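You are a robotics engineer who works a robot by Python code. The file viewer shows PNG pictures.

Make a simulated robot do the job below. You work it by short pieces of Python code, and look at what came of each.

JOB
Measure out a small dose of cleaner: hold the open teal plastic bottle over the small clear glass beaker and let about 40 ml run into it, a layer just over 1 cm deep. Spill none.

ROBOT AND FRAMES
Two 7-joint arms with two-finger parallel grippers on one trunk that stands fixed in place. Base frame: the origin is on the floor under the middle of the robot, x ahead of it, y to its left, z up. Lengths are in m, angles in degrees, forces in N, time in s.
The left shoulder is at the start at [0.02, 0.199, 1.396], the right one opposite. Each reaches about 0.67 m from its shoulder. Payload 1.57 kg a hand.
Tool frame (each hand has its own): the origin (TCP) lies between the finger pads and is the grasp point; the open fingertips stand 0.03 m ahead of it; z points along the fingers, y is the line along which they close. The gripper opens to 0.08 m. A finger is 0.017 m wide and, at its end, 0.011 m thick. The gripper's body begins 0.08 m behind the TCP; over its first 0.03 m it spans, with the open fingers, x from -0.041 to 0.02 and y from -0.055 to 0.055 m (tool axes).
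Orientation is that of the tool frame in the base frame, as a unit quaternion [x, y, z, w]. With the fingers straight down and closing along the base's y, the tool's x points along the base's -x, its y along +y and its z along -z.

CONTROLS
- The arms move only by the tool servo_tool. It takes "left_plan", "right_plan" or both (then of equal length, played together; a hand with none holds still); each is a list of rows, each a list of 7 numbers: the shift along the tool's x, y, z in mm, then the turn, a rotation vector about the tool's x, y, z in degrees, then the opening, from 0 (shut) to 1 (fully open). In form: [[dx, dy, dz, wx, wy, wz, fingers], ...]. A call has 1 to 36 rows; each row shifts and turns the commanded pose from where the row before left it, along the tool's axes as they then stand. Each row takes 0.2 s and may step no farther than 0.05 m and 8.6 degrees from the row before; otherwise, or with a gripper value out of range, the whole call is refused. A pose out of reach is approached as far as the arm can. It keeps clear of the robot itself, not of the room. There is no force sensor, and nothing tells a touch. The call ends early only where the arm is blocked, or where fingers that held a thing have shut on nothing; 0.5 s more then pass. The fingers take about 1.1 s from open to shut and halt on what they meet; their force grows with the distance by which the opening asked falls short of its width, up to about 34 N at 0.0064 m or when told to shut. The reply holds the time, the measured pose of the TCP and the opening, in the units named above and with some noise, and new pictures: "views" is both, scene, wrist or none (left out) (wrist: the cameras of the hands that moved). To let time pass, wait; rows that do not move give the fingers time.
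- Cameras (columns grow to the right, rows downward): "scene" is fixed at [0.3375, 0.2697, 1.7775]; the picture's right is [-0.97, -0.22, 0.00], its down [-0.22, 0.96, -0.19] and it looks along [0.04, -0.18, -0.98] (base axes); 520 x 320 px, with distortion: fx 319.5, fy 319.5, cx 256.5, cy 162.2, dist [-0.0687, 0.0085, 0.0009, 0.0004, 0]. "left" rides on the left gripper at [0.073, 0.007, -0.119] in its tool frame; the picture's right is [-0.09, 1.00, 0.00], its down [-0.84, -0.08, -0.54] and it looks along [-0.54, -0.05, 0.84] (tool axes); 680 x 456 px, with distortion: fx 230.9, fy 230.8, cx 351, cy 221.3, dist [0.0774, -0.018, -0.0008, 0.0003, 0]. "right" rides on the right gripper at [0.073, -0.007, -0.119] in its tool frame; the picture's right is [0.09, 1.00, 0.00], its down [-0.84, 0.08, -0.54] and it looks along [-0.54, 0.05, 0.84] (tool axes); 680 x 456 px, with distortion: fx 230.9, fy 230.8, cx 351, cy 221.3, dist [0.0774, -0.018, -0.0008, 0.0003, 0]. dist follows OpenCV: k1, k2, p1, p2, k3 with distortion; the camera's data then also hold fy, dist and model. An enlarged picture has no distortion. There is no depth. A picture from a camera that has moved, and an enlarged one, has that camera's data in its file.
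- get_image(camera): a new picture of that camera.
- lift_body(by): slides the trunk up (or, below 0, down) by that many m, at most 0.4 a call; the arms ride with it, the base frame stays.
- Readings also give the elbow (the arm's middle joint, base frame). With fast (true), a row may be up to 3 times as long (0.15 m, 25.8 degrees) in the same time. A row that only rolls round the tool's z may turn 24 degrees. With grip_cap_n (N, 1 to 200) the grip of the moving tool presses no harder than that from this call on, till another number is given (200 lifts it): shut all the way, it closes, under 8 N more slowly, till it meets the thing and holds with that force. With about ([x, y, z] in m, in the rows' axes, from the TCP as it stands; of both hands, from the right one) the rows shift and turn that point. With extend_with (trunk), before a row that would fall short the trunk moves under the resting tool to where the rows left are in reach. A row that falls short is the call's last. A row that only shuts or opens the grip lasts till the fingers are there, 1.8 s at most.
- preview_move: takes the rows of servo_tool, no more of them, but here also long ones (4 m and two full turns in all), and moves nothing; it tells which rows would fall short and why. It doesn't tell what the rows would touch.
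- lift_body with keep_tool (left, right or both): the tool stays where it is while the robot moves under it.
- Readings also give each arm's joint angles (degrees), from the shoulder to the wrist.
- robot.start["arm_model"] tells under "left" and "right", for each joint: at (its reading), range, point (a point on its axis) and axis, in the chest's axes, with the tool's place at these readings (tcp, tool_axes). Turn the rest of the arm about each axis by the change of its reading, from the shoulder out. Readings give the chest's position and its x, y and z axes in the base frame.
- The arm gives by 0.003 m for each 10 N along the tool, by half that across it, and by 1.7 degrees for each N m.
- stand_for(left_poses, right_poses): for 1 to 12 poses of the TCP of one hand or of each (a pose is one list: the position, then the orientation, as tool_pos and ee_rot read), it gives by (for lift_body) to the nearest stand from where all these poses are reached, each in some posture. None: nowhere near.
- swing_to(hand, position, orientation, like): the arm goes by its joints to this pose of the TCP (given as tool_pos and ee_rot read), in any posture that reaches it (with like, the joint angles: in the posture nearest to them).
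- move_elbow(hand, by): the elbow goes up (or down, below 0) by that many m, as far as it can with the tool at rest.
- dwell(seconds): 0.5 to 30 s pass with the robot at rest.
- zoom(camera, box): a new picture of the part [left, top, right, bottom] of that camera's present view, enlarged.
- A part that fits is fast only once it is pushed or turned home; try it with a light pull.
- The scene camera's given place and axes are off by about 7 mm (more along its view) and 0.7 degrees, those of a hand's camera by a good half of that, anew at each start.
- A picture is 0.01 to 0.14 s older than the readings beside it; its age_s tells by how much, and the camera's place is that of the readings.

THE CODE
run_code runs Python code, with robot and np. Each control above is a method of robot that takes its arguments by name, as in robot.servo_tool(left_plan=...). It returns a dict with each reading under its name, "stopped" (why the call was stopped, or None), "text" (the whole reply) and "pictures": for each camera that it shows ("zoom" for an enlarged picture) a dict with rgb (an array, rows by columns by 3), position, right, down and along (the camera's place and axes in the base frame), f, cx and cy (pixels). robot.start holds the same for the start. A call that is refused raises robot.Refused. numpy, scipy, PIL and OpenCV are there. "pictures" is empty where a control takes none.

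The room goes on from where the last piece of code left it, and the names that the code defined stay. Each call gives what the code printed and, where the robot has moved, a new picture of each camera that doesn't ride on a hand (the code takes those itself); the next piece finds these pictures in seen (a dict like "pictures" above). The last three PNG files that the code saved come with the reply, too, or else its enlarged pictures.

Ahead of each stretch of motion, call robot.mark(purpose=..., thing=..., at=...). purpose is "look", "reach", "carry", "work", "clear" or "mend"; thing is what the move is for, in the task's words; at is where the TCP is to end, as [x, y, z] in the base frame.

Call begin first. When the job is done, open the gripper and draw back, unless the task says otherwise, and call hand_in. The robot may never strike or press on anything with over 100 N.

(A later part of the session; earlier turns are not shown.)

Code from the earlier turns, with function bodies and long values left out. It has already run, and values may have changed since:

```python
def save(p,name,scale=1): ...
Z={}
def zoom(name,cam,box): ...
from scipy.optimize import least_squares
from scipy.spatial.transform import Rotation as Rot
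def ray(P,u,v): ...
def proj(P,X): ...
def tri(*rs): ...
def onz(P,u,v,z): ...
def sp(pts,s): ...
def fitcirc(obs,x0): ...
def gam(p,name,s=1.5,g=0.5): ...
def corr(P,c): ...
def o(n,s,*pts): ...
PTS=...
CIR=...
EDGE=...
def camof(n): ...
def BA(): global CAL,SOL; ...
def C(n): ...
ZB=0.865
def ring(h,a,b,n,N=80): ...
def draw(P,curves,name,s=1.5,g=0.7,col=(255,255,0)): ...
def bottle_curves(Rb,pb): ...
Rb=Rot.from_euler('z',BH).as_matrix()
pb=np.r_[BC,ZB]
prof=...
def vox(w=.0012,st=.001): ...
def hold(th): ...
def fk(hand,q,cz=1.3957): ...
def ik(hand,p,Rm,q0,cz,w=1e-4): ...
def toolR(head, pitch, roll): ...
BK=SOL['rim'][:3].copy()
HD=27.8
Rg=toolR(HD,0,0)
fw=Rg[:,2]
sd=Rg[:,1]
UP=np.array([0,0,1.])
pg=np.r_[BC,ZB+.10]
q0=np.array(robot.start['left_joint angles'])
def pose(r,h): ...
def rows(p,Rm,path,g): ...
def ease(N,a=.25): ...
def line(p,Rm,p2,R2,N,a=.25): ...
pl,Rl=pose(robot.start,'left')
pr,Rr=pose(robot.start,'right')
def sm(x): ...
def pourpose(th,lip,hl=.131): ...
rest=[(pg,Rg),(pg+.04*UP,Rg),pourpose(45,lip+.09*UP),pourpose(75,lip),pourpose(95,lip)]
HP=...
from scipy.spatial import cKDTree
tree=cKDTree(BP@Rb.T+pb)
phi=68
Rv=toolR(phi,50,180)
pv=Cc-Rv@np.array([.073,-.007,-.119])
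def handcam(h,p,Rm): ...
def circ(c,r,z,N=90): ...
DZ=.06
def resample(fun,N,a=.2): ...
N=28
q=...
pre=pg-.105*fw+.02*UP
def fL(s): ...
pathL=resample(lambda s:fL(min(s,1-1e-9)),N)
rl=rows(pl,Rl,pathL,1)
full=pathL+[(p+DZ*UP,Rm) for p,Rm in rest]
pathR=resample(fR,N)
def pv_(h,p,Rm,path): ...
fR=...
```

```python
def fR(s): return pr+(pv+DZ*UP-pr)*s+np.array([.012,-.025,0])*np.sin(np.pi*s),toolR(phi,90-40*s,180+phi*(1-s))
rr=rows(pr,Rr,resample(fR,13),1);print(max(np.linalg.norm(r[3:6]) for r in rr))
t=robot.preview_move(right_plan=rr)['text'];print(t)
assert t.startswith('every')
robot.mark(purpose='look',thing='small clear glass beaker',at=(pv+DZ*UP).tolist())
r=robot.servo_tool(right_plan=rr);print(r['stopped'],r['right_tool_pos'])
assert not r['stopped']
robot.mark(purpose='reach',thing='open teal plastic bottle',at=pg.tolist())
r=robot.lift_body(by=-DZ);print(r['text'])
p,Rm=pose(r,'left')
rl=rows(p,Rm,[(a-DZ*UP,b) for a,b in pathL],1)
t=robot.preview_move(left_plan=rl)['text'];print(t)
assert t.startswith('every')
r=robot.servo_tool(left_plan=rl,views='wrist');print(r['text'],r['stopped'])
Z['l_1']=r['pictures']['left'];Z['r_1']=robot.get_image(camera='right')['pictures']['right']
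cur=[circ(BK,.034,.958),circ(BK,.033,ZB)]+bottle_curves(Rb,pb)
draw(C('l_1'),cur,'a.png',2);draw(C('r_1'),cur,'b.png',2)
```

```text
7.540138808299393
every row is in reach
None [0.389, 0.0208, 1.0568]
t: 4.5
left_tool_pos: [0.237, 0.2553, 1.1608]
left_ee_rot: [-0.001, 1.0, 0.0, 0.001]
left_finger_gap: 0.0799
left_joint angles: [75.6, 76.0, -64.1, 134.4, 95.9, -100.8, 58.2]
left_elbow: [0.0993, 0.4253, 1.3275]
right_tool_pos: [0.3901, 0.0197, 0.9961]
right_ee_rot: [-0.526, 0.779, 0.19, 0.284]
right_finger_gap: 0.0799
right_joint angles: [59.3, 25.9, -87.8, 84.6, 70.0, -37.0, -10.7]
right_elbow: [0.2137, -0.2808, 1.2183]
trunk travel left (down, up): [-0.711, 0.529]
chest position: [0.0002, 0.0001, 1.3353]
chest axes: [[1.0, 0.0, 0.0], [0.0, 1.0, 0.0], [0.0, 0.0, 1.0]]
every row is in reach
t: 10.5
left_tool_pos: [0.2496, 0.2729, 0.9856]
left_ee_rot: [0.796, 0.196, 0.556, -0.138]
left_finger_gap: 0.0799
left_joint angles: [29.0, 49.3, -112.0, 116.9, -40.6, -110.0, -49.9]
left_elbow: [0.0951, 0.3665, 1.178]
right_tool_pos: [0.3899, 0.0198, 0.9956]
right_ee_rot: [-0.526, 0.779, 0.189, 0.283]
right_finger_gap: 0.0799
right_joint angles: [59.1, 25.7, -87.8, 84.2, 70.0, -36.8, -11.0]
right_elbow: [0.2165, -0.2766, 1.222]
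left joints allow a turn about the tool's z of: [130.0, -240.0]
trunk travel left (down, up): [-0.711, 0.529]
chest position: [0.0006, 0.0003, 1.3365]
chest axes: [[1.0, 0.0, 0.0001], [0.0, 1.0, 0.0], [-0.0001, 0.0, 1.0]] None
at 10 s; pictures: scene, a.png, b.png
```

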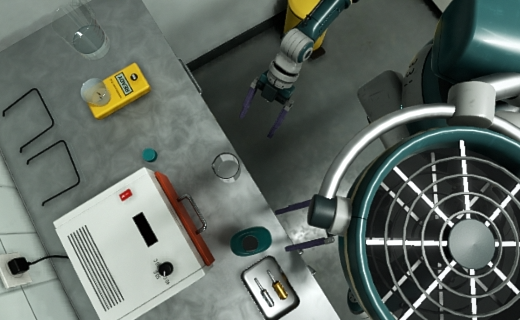

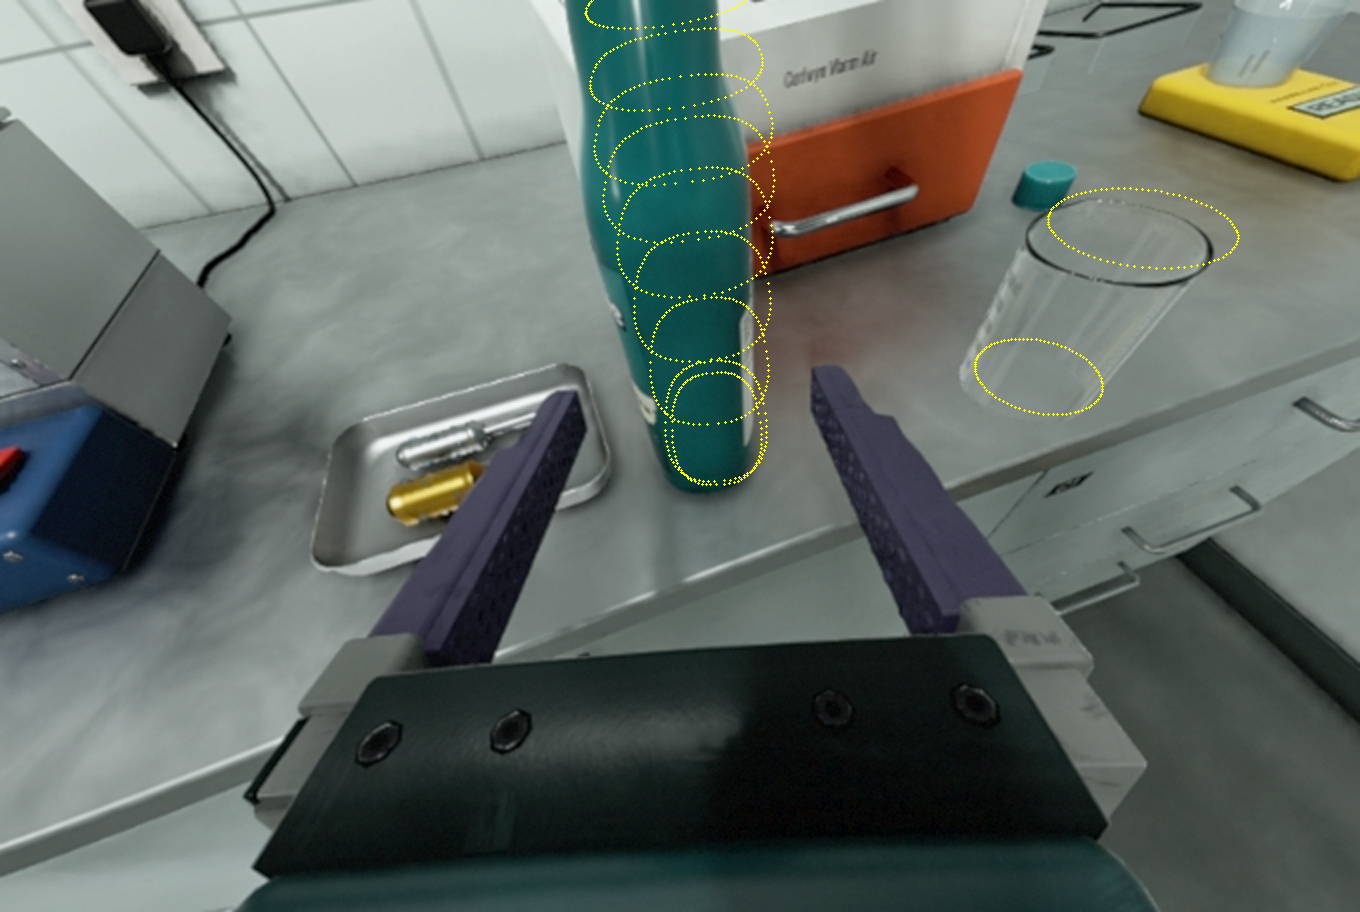

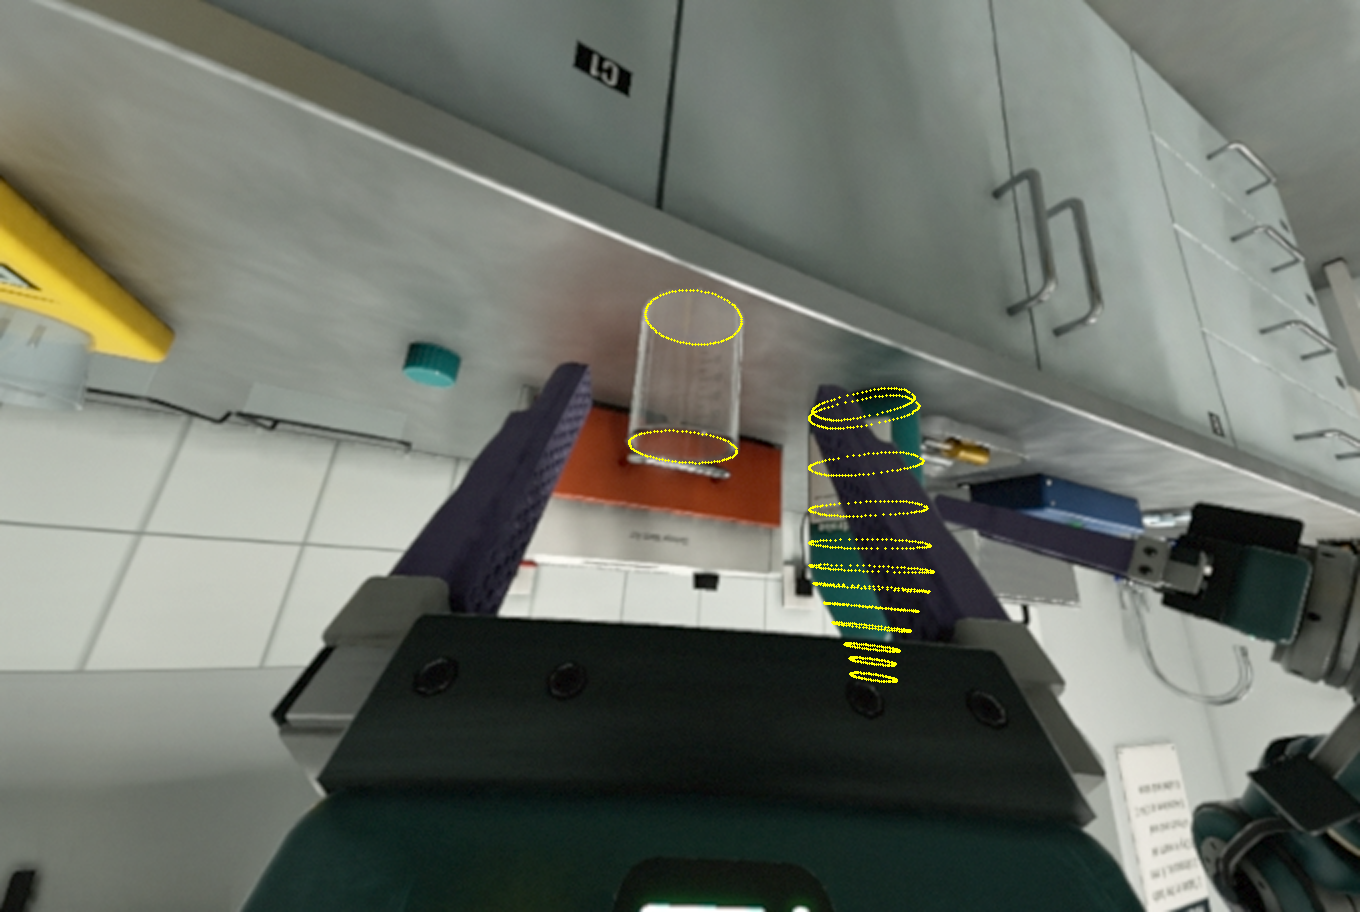

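```python
print(Z['l_1']['age_s'],Z['l_1']['position'])
zoom('s_c','scene',[222,190,345,266]);zoom('l_c','left',[255,0,445,260]);zoom('l_d','left',[465,70,620,220])
p,Rm=pose(r,'left')
FT=np.array([[x,y,z] for x in(-.0085,.0085) for y in(-.04,.04) for z in np.linspace(-.04,.03,15)])@Rm.T+p
draw(C('s_c'),cur+[FT],'a.png',2.5);draw(C('l_c'),cur+[FT],'b.png',2);draw(C('l_d'),cur,'c.png',2)
```

```text
0.031 [0.1746 0.2262 1.0949]
s_c (321, 520, 3) {'position': array([0.3375, 0.2697, 1.7775]), 'right': array([-0.975 , -0.2223,  0.    ]), 'down': array([-0.2183,  0.9575, -0.1887]), 'along': array([ 0.0419, -0.184 , -0.982 ]), 'f': 1329.0, 'cx': 146.0, 'cy': -115.7, 'age_s': 0.107}
l_c (455, 680, 3) {'position': array([0.1746, 0.2262, 1.0949]), 'right': array([ 0.4367, -0.8952, -0.0898]), 'down': array([-0.7414, -0.3016, -0.5995]), 'along': array([ 0.5095,  0.3283, -0.7954]), 'f': 422.9, 'cx': 341.7, 'cy': 384.6, 'age_s': 0.031}
l_d (455, 680, 3) {'position': array([0.1746, 0.2262, 1.0949]), 'right': array([ 0.4367, -0.8952, -0.0898]), 'down': array([-0.7414, -0.3016, -0.5995]), 'along': array([ 0.5095,  0.3283, -0.7954]), 'f': 730.0, 'cx': -231.3, 'cy': 458.6, 'age_s': 0.031}
at 10 s; pictures: a.png, b.png, c.png
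```

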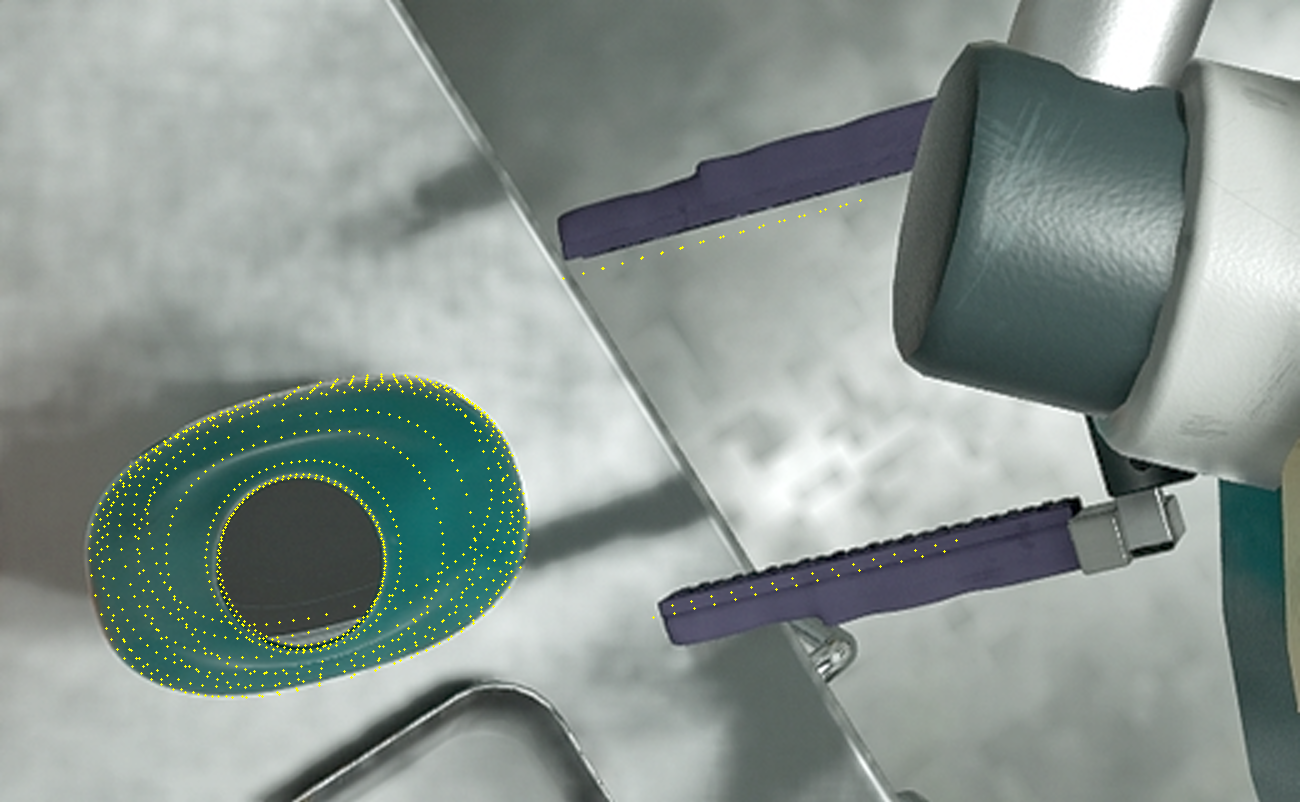

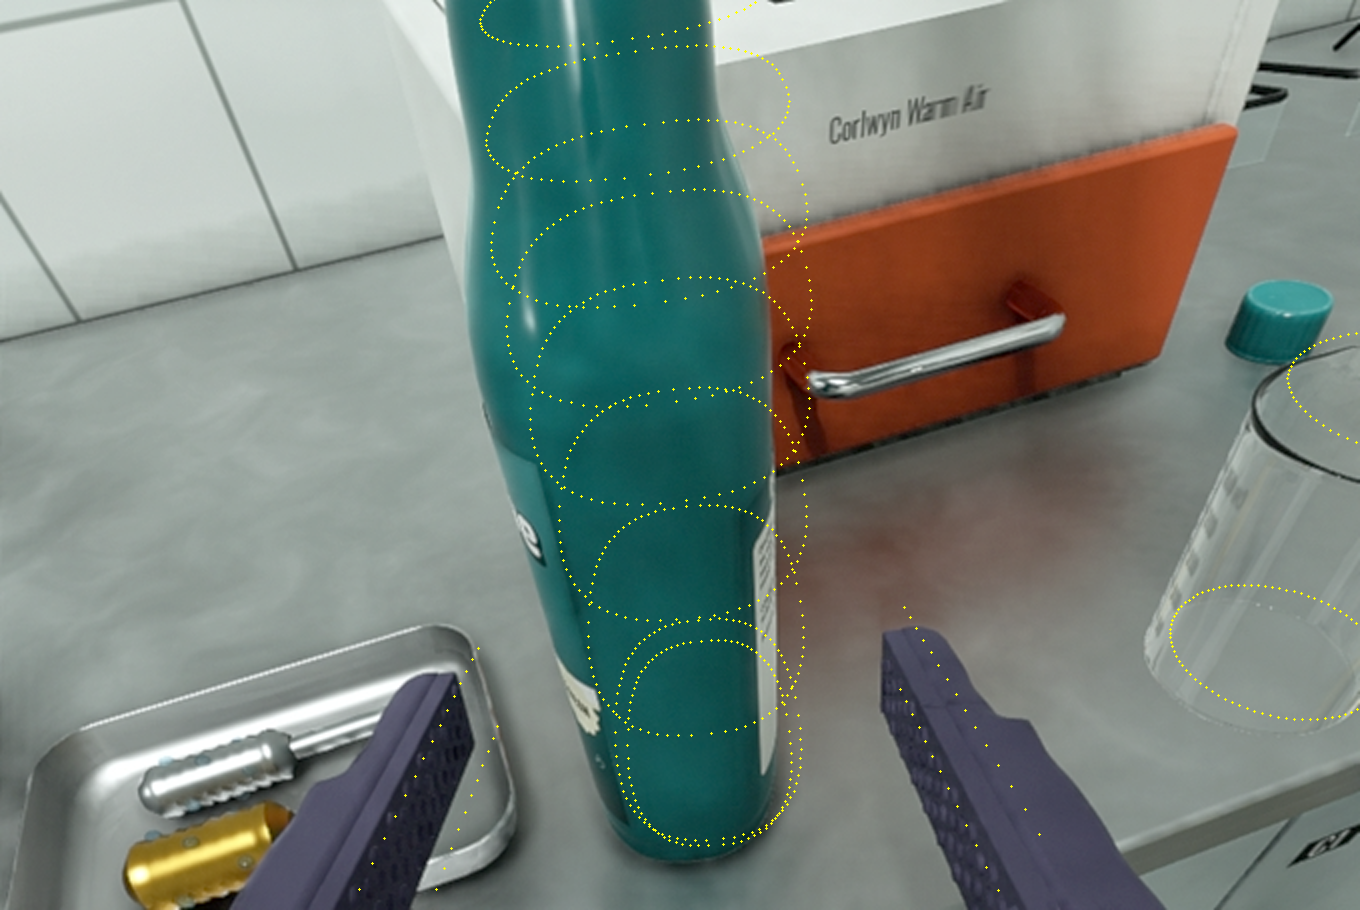

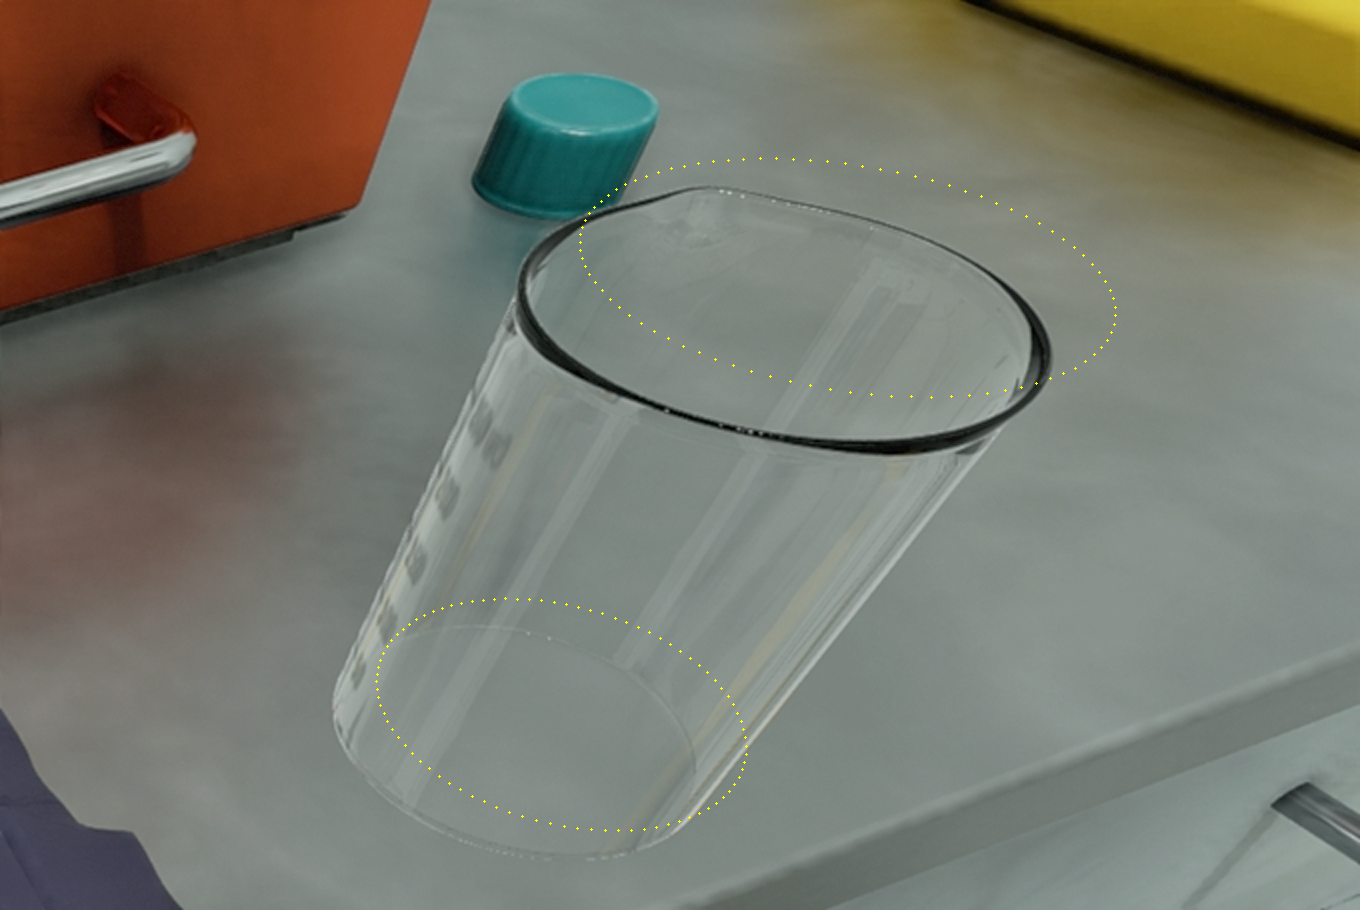

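```python
BOXA=[285,135,405,280];BOXB=[312,138,382,190];BOXC=[305,205,385,275]
zoom('r_A0','right',BOXA);zoom('r_B0','right',BOXB);zoom('r_C0','right',BOXC)
for n in 'ABC': save(Z[f'r_{n}0'],f'{n}.png',2)
```

```text
r_A0 (455, 680, 3) {'position': array([ 0.3455, -0.1056,  1.0412]), 'right': array([-0.9496,  0.3072, -0.0625]), 'down': array([0.0353, 0.3027, 0.9524]), 'along': array([ 0.3115,  0.9022, -0.2983]), 'f': 730.8, 'cx': 358.6, 'cy': 270.2, 'age_s': 0.052}
r_B0 (455, 680, 3) {'position': array([ 0.3455, -0.1056,  1.0412]), 'right': array([-0.9496,  0.3072, -0.0625]), 'down': array([0.0353, 0.3027, 0.9524]), 'along': array([ 0.3115,  0.9022, -0.2983]), 'f': 2049.1, 'cx': 375.2, 'cy': 732.0, 'age_s': 0.052}
r_C0 (455, 680, 3) {'position': array([ 0.3455, -0.1056,  1.0412]), 'right': array([-0.9496,  0.3072, -0.0625]), 'down': array([0.0353, 0.3027, 0.9524]), 'along': array([ 0.3115,  0.9022, -0.2983]), 'f': 1506.2, 'cx': 378.6, 'cy': 106.2, 'age_s': 0.052}
at 10 s; pictures: A.png, B.png, C.png
```

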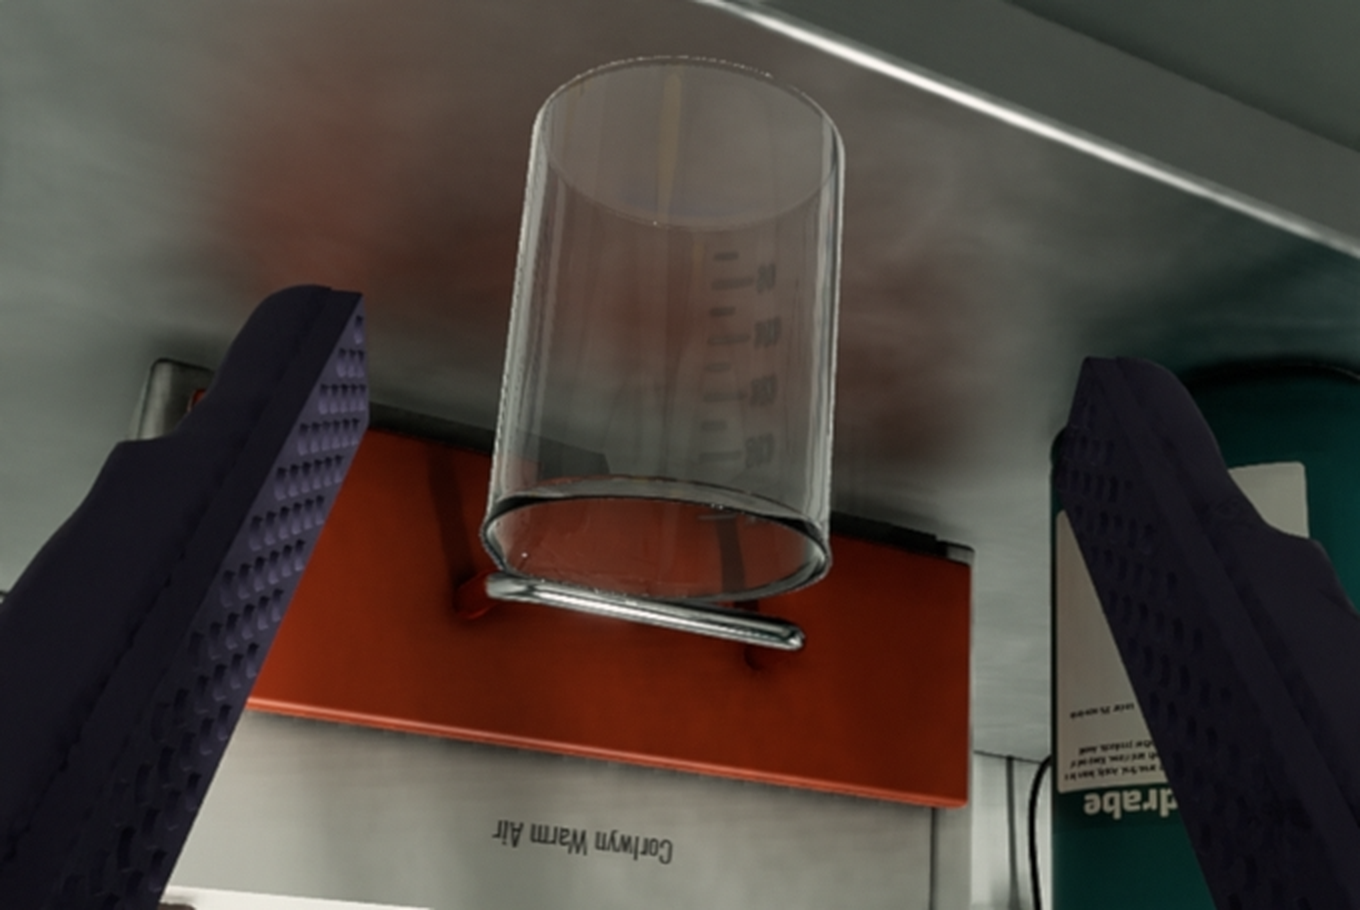

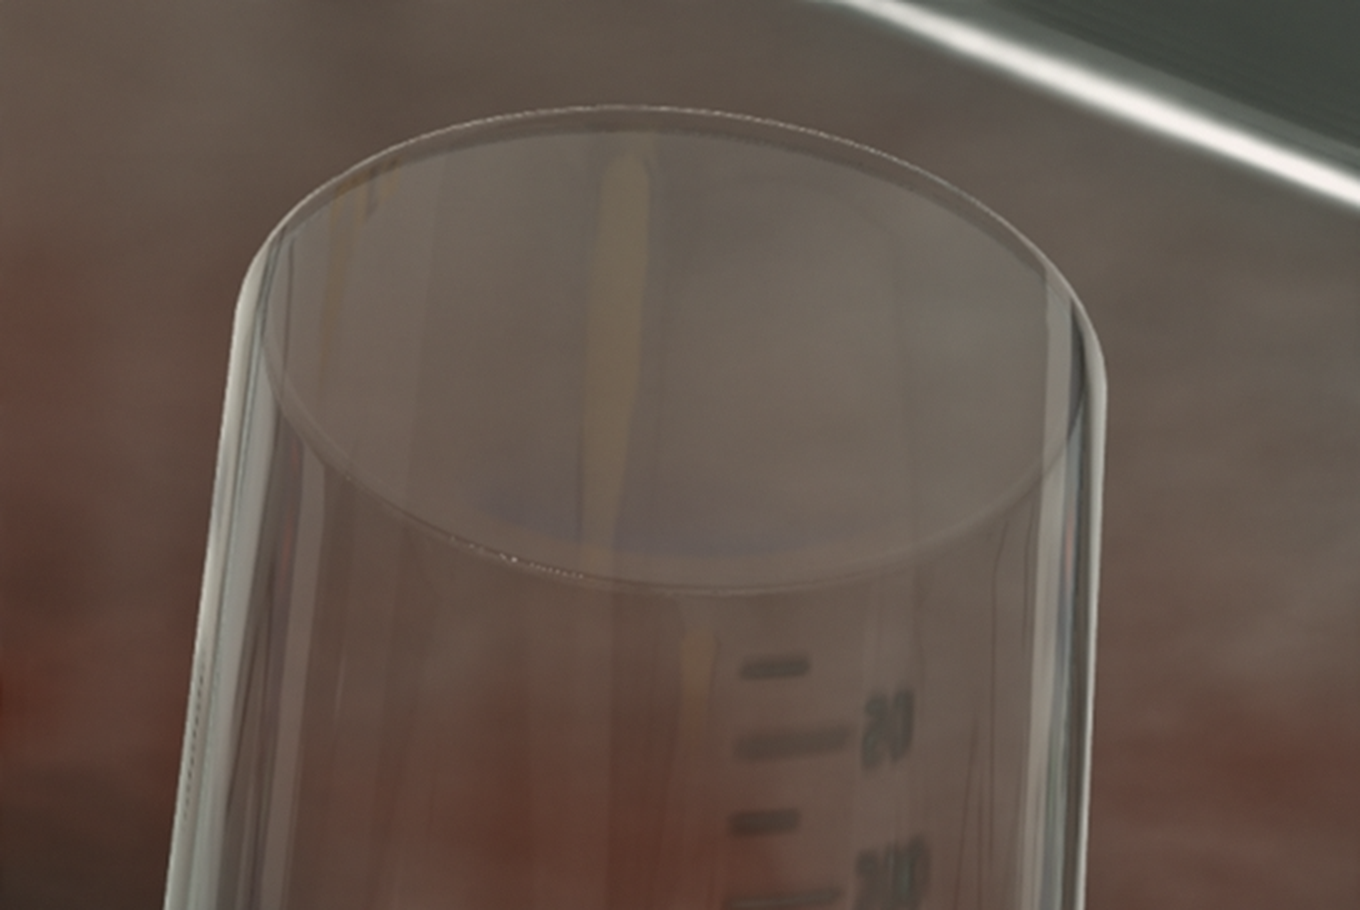

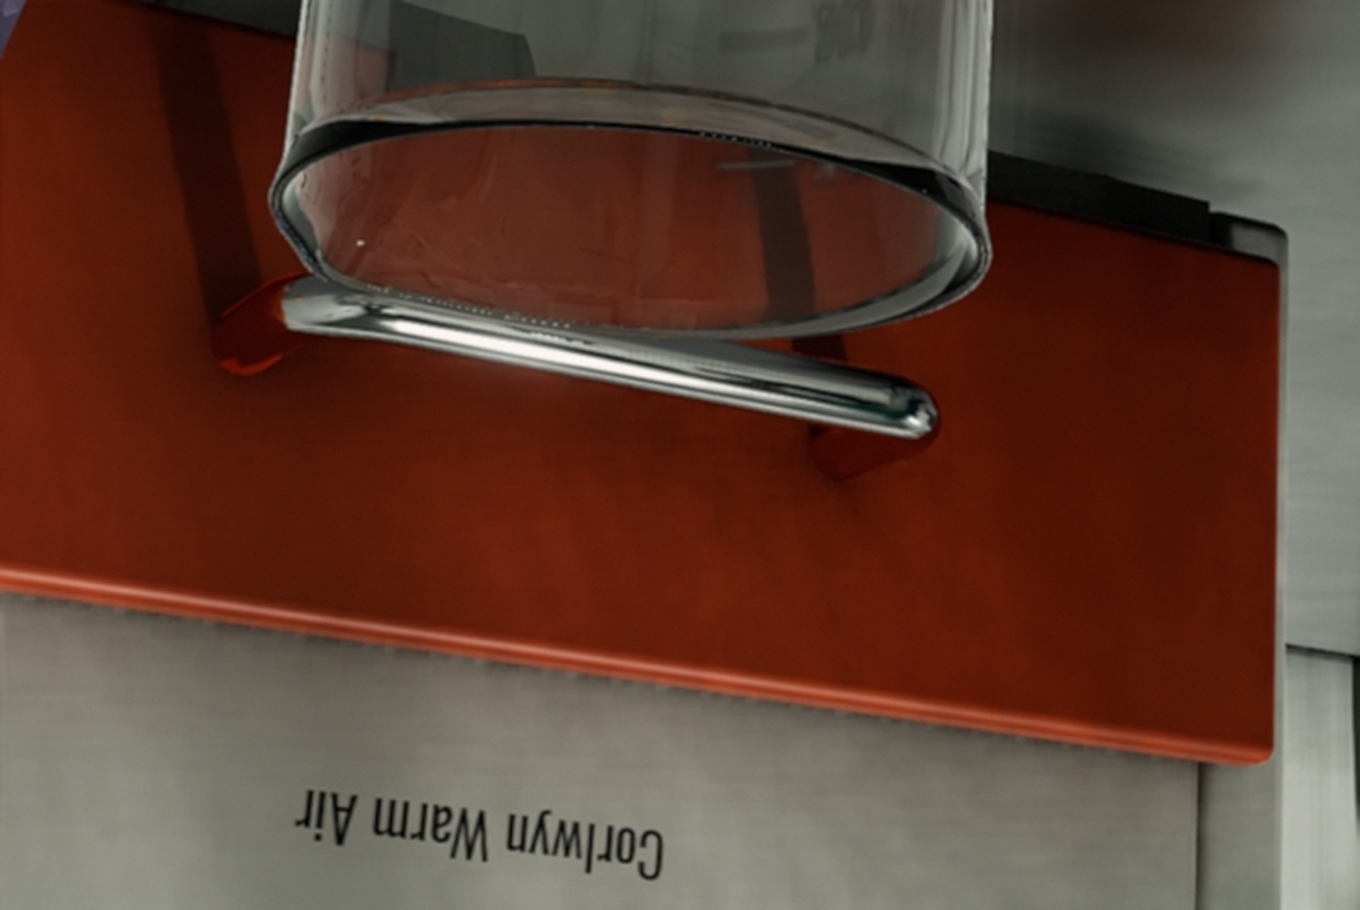

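```python
PTS['cap']+=o('l_d',2,(584,102))+o('r_1',2,(431,375))
PTS['spout']+=o('l_d',2,(705,187))
PTS['h1']+=o('l_d',2,(118,97))+o('r_C0',2,(240,350))
PTS['h2']+=o('l_c',2,(795,360))+o('r_C0',2,(838,452))
PTS['door1']+=o('l_c',2,(1234,127))
PTS['door2']+=o('r_C0',2,(1270,757))
CIR['rim']+=o('l_d',2,(522,290),(560,360),(667,410),(780,438),(900,446),(1000,420),(1045,355),(1000,283),(900,230),(560,232))+o('r_C0',2,(275,205),(985,250),(600,124),(440,129),(800,150),(750,335))
CIR['base']+=o('l_d',2,(335,715),(400,803),(500,850),(590,858),(670,830))+o('r_B0',2,(620,105),(440,130),(300,203),(800,127),(960,193),(1070,290))
EDGE+=o('r_A0',2,(720,2),(1355,255))
GR={n:(0 if n[0]=='s' else (1 if n[0]=='l' else 2)+(2 if n in('l_1','l_c','l_d','r_1','r_A0','r_B0','r_C0') else 0)) for n in Z}
pL1,RL1=pose(r,'left')
FING=[(sp([(567,259)],2.5)[0],[0.005,.04,.03]),(sp([(659,602)],2.5)[0],[0.005,-.04,.03])]
def BA2():
    global CAL5,SOL
    names=list(PTS); cn=list(CIR)
    x0=np.concatenate([np.zeros(42)]+[SOL[k] for k in names+cn+['edge']])
    def cal(x):
        A=x[:42].reshape(7,6);return np.array([A[0],A[1]+A[3],A[2]+A[4],A[1]+A[5],A[2]+A[6]])
    def res(x):
        A=x[:42].reshape(7,6);Cx=cal(x); r=[]
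        r+=list(A[0,:3]/np.array([.005,.005,.008]))+list(A[0,3:]/np.radians(.5))
        for i in(1,2): r+=list(A[i,:3]/.0035)+list(A[i,3:]/np.radians(.35))
        for i in(3,4,5,6): r+=list(A[i,:3]/.001)+list(A[i,3:]/np.radians(.12))
        Q={}
        def q(n):
            if n not in Q: Q[n]=corr(Z[n],Cx[GR[n]])
            return Q[n]
        k=42
        for nm in names:
            X=x[k:k+3];k+=3
            for n,u,v in PTS[nm]: r+=list((proj(q(n),X)[0]-[u,v])/max(0.8,Z[n]['f']/700))
        cs={}
        for nm in cn:
            p=x[k:k+4];k+=4;cs[nm]=p
            for n,u,v in CIR[nm]:
                X=onz(q(n),u,v,p[2]); r.append((np.hypot(*(X[:2]-p[:2]))-p[3])/.0007)
        r+=list((cs['rim'][:2]-cs['base'][:2])/.0003)
        for n,u,v in EDGE:
            X=onz(q(n),u,v,cs['base'][2]-.002); r.append((X[0]*np.cos(x[k])+X[1]*np.sin(x[k])-x[k+1])/.0012)
        for uv,t in FING: r+=list((proj(q('s_c'),pL1+RL1@t)[0]-uv)/2.5)
        return np.array(r)
    s=least_squares(res,x0,loss='soft_l1',x_scale=.01)
    CAL5=cal(s.x);A=s.x[:42].reshape(7,6)
    print('cost',s.cost,len(s.fun),'big',[(i,round(v,1)) for i,v in enumerate(s.fun) if abs(v)>2.5])
    print(np.c_[A[:,:3]*1000,np.degrees(A[:,3:])].round(2))
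    k=42;SOL={}
    for nm in names: SOL[nm]=s.x[k:k+3];k+=3
    for nm in cn: SOL[nm]=s.x[k:k+4];k+=4
    SOL['edge']=s.x[k:]
    for a in cn+['edge','h1','h2']: print(a,SOL[a].round(4))
BA2()
def C(n): return corr(Z[n],CAL5[GR.get(n,{'s':0,'l':3,'r':4}[n[0]])])
BC=SOL['mouth'][:2];BK=SOL['rim'][:3].copy();ZB=SOL['base'][2]-.001;pb=np.r_[BC,ZB]
cur=[circ(BK,.034,BK[2]),circ(BK,.033,ZB)]+bottle_curves(Rb,pb)
draw(C('s_c'),cur+[FT],'a.png',2.5);draw(C('l_c'),cur+[FT],'b.png',2)
```

```text
cost 32.93633363730534 248 big [(126, np.float64(-2.7))]
[[-0.36  6.7  -3.97 -0.36 -0.16 -0.24]
 [ 2.17 -2.09  2.5   0.62 -0.04  0.74]
 [ 1.4  -2.91 -1.77  0.2  -0.22 -0.1 ]
 [-0.11 -0.04  0.47  0.03  0.01 -0.08]
 [ 0.1   0.18 -0.56 -0.03  0.01 -0.01]
 [ 0.27 -0.11 -0.27  0.01 -0.02  0.21]
 [ 0.01 -0.38  0.38  0.05 -0.03 -0.  ]]
rim [0.4485 0.155  0.9526 0.0345]
base [0.4486 0.1551 0.859  0.0335]
mouth [0.3397 0.3253 1.0919 0.0169]
edge [0.782  0.3813]
h1 [0.5547 0.2713 0.9284]
h2 [0.4846 0.3412 0.9278]
at 10 s; pictures: a.png, b.png
```

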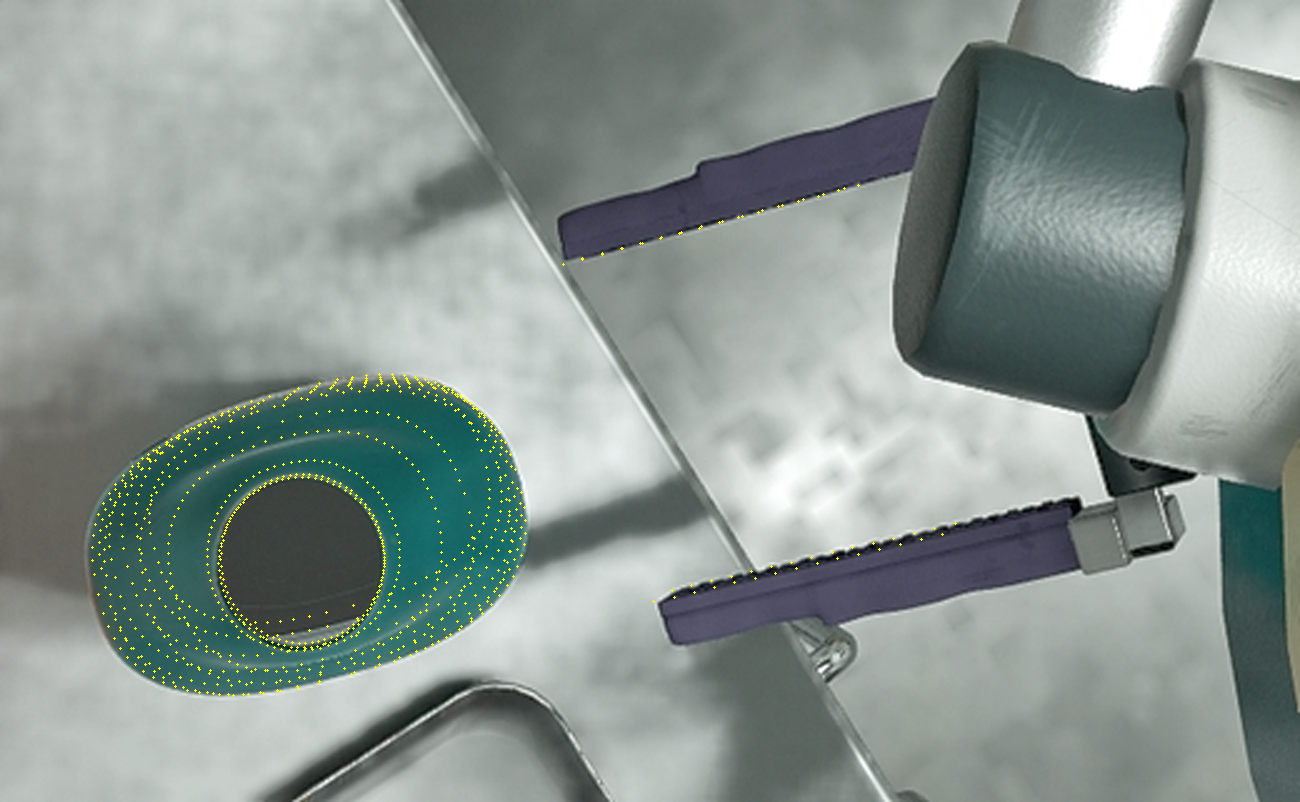

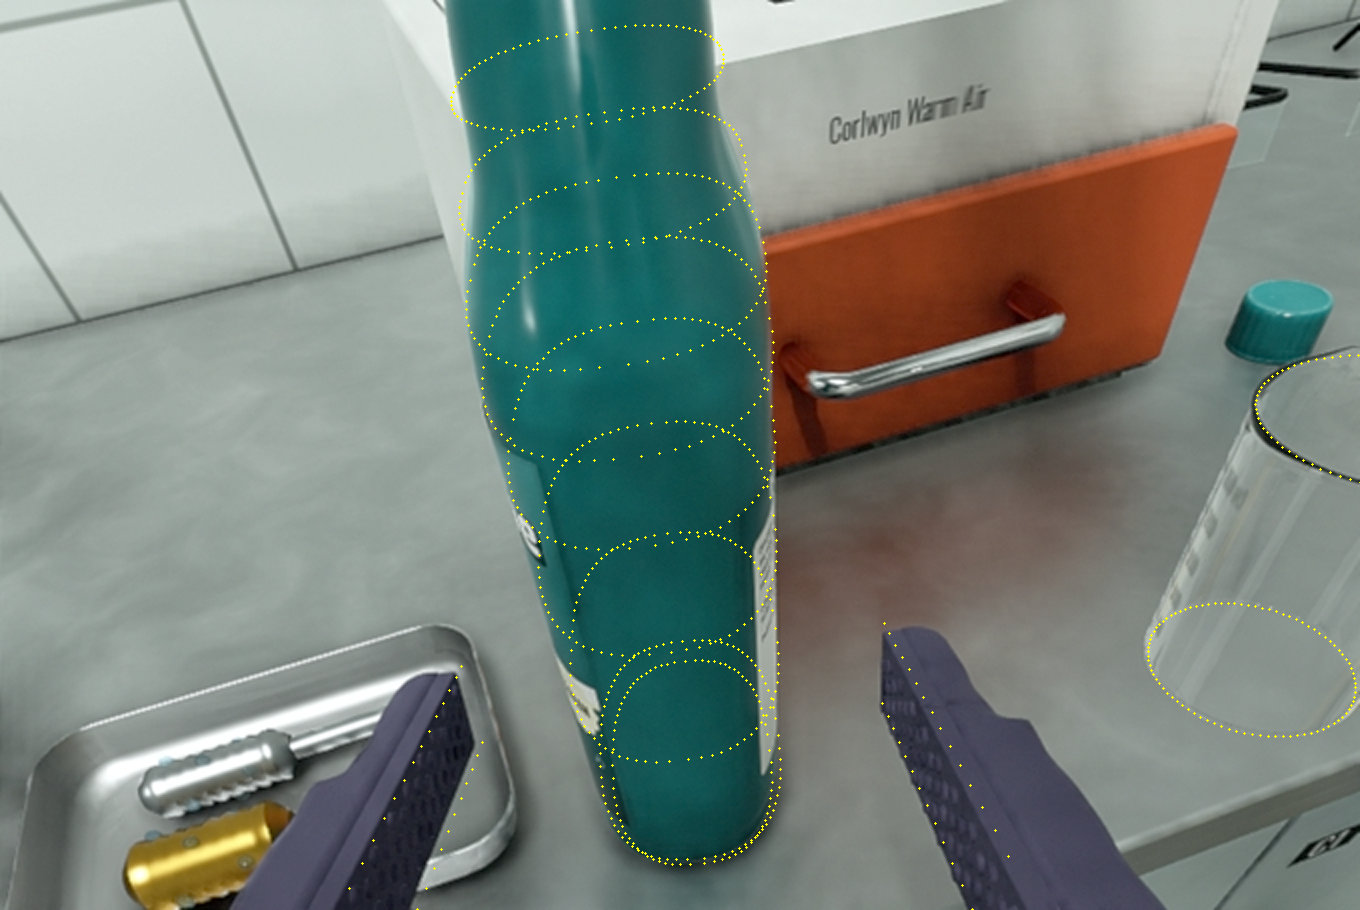

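```python
pg=np.r_[BC,0.960]
HL=SOL['mouth'][2]-pg[2]
p,Rm=pose(r,'left');d=pg-p
path=[(p+fw*(d@fw)*s+sd*(d@sd)*min(1,s*4)+UP*d[2]*s,toolR(HD,20*(1-s),0)) for s in ease(9,.35)]
lip=BK-.008*sd+.018*UP
t=robot.preview_move(left_plan=rows(p,Rm,path+[(pg+.04*UP,Rg),pourpose(45,lip+.08*UP,HL),pourpose(72,lip,HL),pourpose(95,lip,HL)],1))['text'];print(t)
assert t.startswith('every')
robot.mark(purpose='reach',thing='open teal plastic bottle',at=pg.tolist())
r=robot.servo_tool(left_plan=rows(p,Rm,path,1));print(r['stopped'])
p,Rm=pose(r,'left');print(Rg.T@(p-pg),np.degrees(Rot.from_matrix(Rg.T@Rm).as_rotvec()))
assert not r['stopped'] and np.linalg.norm(p-pg)<.006
r=robot.servo_tool(left_plan=[[0,0,0,0,0,0,0]],views='wrist');print(r['text'])
Z['l_2']=r['pictures']['left'];zoom('s_d','scene',[212,205,305,275])
p,Rm=pose(r,'left');print(Rg.T@(p-pg),np.degrees(Rot.from_matrix(Rg.T@Rm).as_rotvec()))
draw(C('s_d'),cur[-1:]+[np.array([p+Rm@[0,y,0] for y in np.linspace(-.045,.045,20)])],'a.png',2.5);draw(C('l_2'),cur,'b.png',2)
```

```text
every row is in reach
None
[-0.0015      0.00042702 -0.00083136] [ 0.01705349  0.03971778 -0.17674429]
t: 13.9
left_tool_pos: [0.3392, 0.3243, 0.9585]
left_ee_rot: [0.686, 0.172, 0.686, -0.168]
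left_finger_gap: 0.0611
left_joint angles: [26.7, 38.2, -102.8, 72.9, -48.3, -95.9, -34.6]
left_elbow: [0.1059, 0.3272, 1.1521]
right_tool_pos: [0.3885, 0.0195, 0.9962]
right_ee_rot: [-0.526, 0.779, 0.19, 0.283]
right_finger_gap: 0.0799
right_joint angles: [59.1, 25.8, -87.8, 84.2, 70.0, -36.8, -10.9]
right_elbow: [0.2129, -0.2778, 1.2207]
left joints allow a turn about the tool's z of: [150.0, -210.0]
trunk travel left (down, up): [-0.711, 0.529]
chest position: [0.0006, 0.0003, 1.3361]
chest axes: [[1.0, 0.0, 0.0], [0.0, 1.0, 0.0], [0.0, 0.0, 1.0]]
s_d (321, 520, 3) {'position': array([0.3375, 0.2697, 1.7775]), 'right': array([-0.975 , -0.2223,  0.    ]), 'down': array([-0.2183,  0.9575, -0.1887]), 'along': array([ 0.0419, -0.184 , -0.982 ]), 'f': 1444.1, 'cx': 250.8, 'cy': -193.6, 'age_s': 0.087}
[-0.0015      0.00060394 -0.00092464] [ 0.03654024 -0.07790031 -0.31478053]
at 14 s; pictures: scene, s_d.png, a.png, b.png
```

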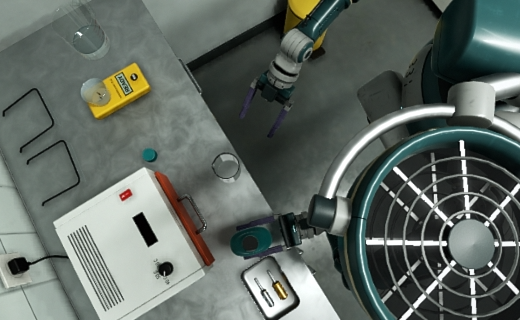

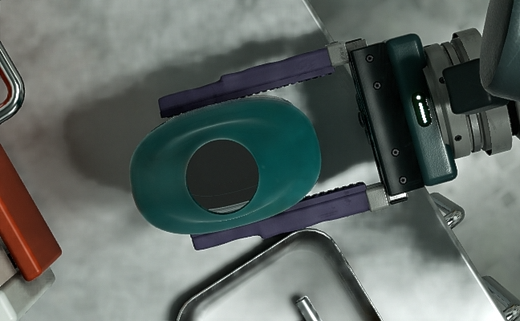

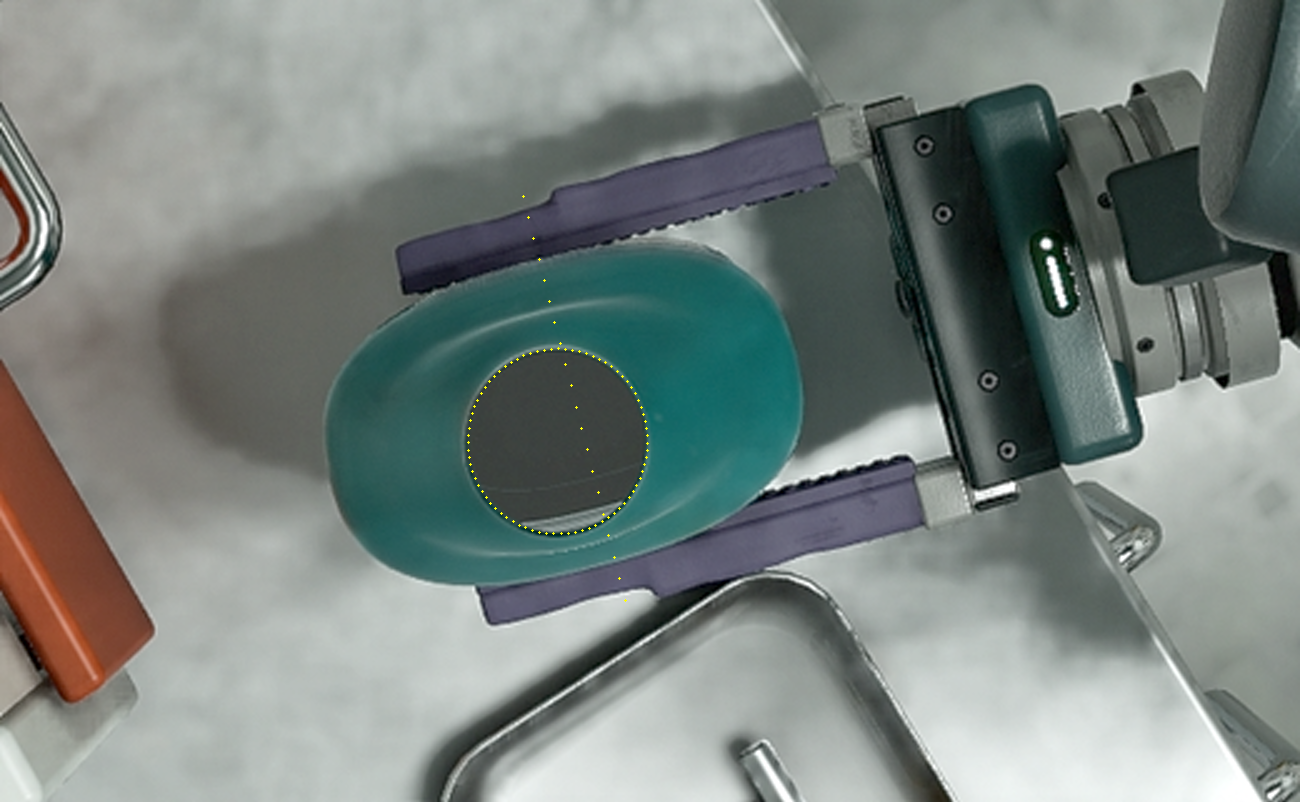

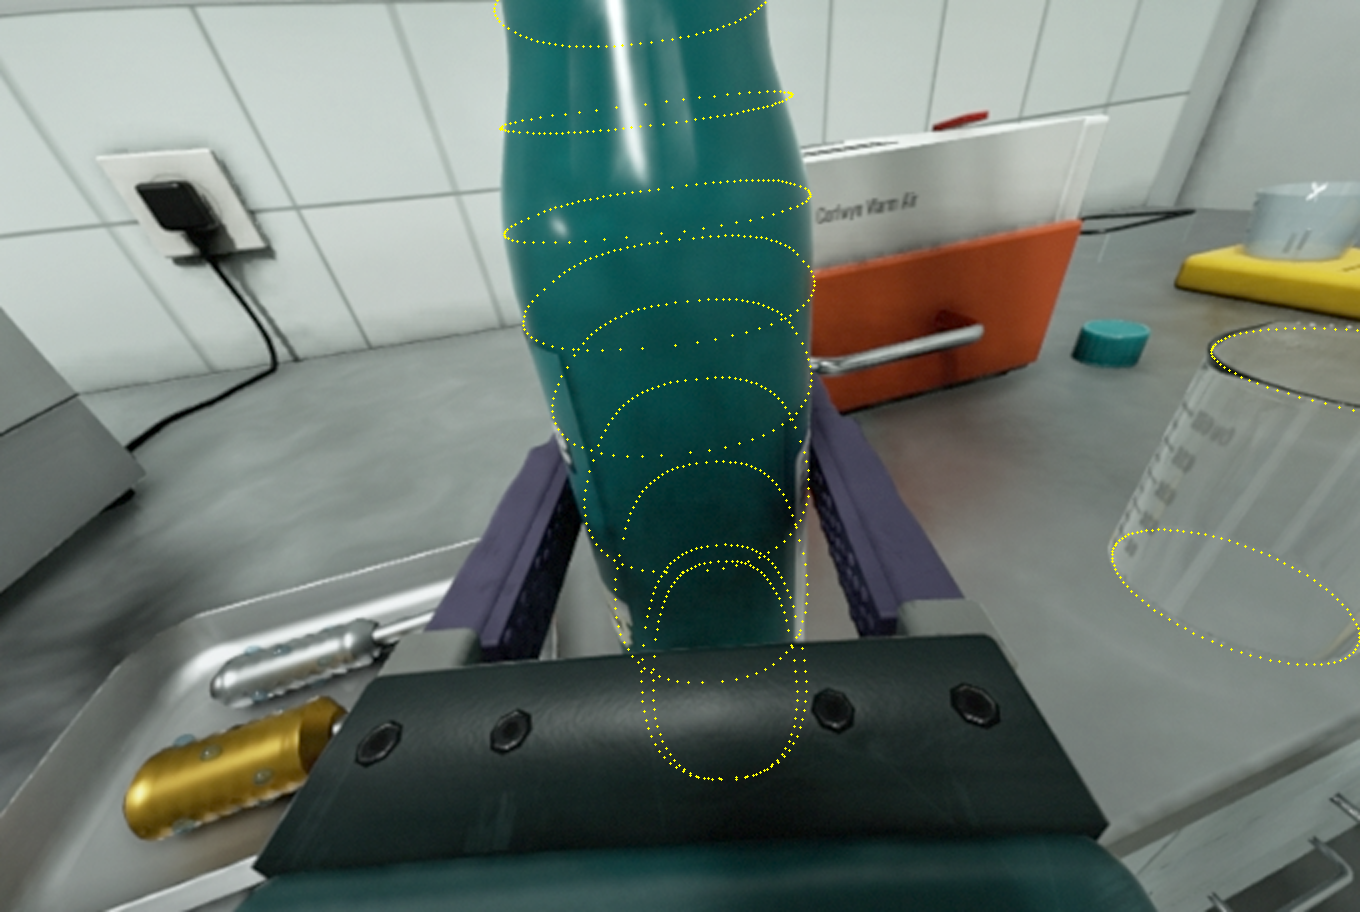

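```python
pG,RG=pose(r,'left')
Rtb=RG.T@Rb;ptb=RG.T@(pb-pG)
prof[:,0]*=.2335/prof[-1,0]
BP=np.vstack([ring(h,*[np.interp(h,prof[:,0],prof[:,k]) for k in(1,2,3)],N=160) for h in np.linspace(0,.2335,100)])
BT=BP@Rtb.T+ptb
HL=float(SOL['mouth'][2]-pG[2]);print(HL)
P=C('s_a');tc=[onz(P,*uv,ZB+.025) for uv in sp([(458,335),(480,300),(630,205),(670,210),(845,500)],2)]
tray=np.vstack([np.linspace(tc[i],tc[i+1],20) for i in range(4)]);print(np.round(tc,3))
P=C('s_b');hd=np.linspace(*[onz(P,*uv,.929) for uv in sp([(920,612),(990,740)],3)],30);print(hd[[0,-1]])
rimc=circ(BK,.0345,BK[2],200)
def clear(p,Rm):
    X=np.vstack([BT,HP])@Rm.T+p;T=cKDTree(X)
    return np.array([T.query(rimc)[0].min(),X[:,2].min()-ZB,T.query(tray)[0].min(),T.query(hd)[0].min()])
for th in (30,40,45,50,55,60,65,70,75,80,85,90):
    for h in np.arange(.01,.2,.002):
        c=clear(*pourpose(th,BK-.006*sd+h*UP,HL))
        if c[0]>.012 and c[1]>.018 and c[2]>.014: break
    print(th,round(h,3),c.round(3),pourpose(th,BK-.006*sd+h*UP,HL)[0].round(3))
```

```text
0.13337922016813952
[[0.348 0.428 0.883]
 [0.343 0.412 0.883]
 [0.29  0.36  0.883]
 [0.273 0.358 0.883]
 [0.177 0.455 0.883]]
[[0.5262459  0.25155063 0.929     ]
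 [0.46336489 0.31780864 0.929     ]]
30 0.138 [0.013 0.025 0.101 0.04 ] [0.408 0.232 0.983]
40 0.11 [0.026 0.019 0.074 0.039] [0.4   0.247 0.971]
45 0.098 [0.035 0.02  0.065 0.04 ] [0.396 0.254 0.968]
50 0.082 [0.031 0.018 0.056 0.04 ] [0.393 0.26  0.962]
55 0.066 [0.025 0.018 0.048 0.04 ] [0.39  0.265 0.956]
60 0.05 [0.019 0.019 0.042 0.04 ] [0.388 0.27  0.95 ]
65 0.038 [0.014 0.02  0.038 0.041] [0.386 0.273 0.949]
70 0.032 [0.013 0.026 0.037 0.043] [0.385 0.276 0.955]
75 0.028 [0.013 0.036 0.042 0.046] [0.384 0.278 0.962]
80 0.024 [0.012 0.046 0.052 0.05 ] [0.383 0.279 0.97 ]
85 0.022 [0.014 0.058 0.067 0.055] [0.383 0.279 0.98 ]
90 0.018 [0.013 0.069 0.082 0.06 ] [0.383 0.278 0.987]
at 14 s; pictures: none, as the robot has not moved
```

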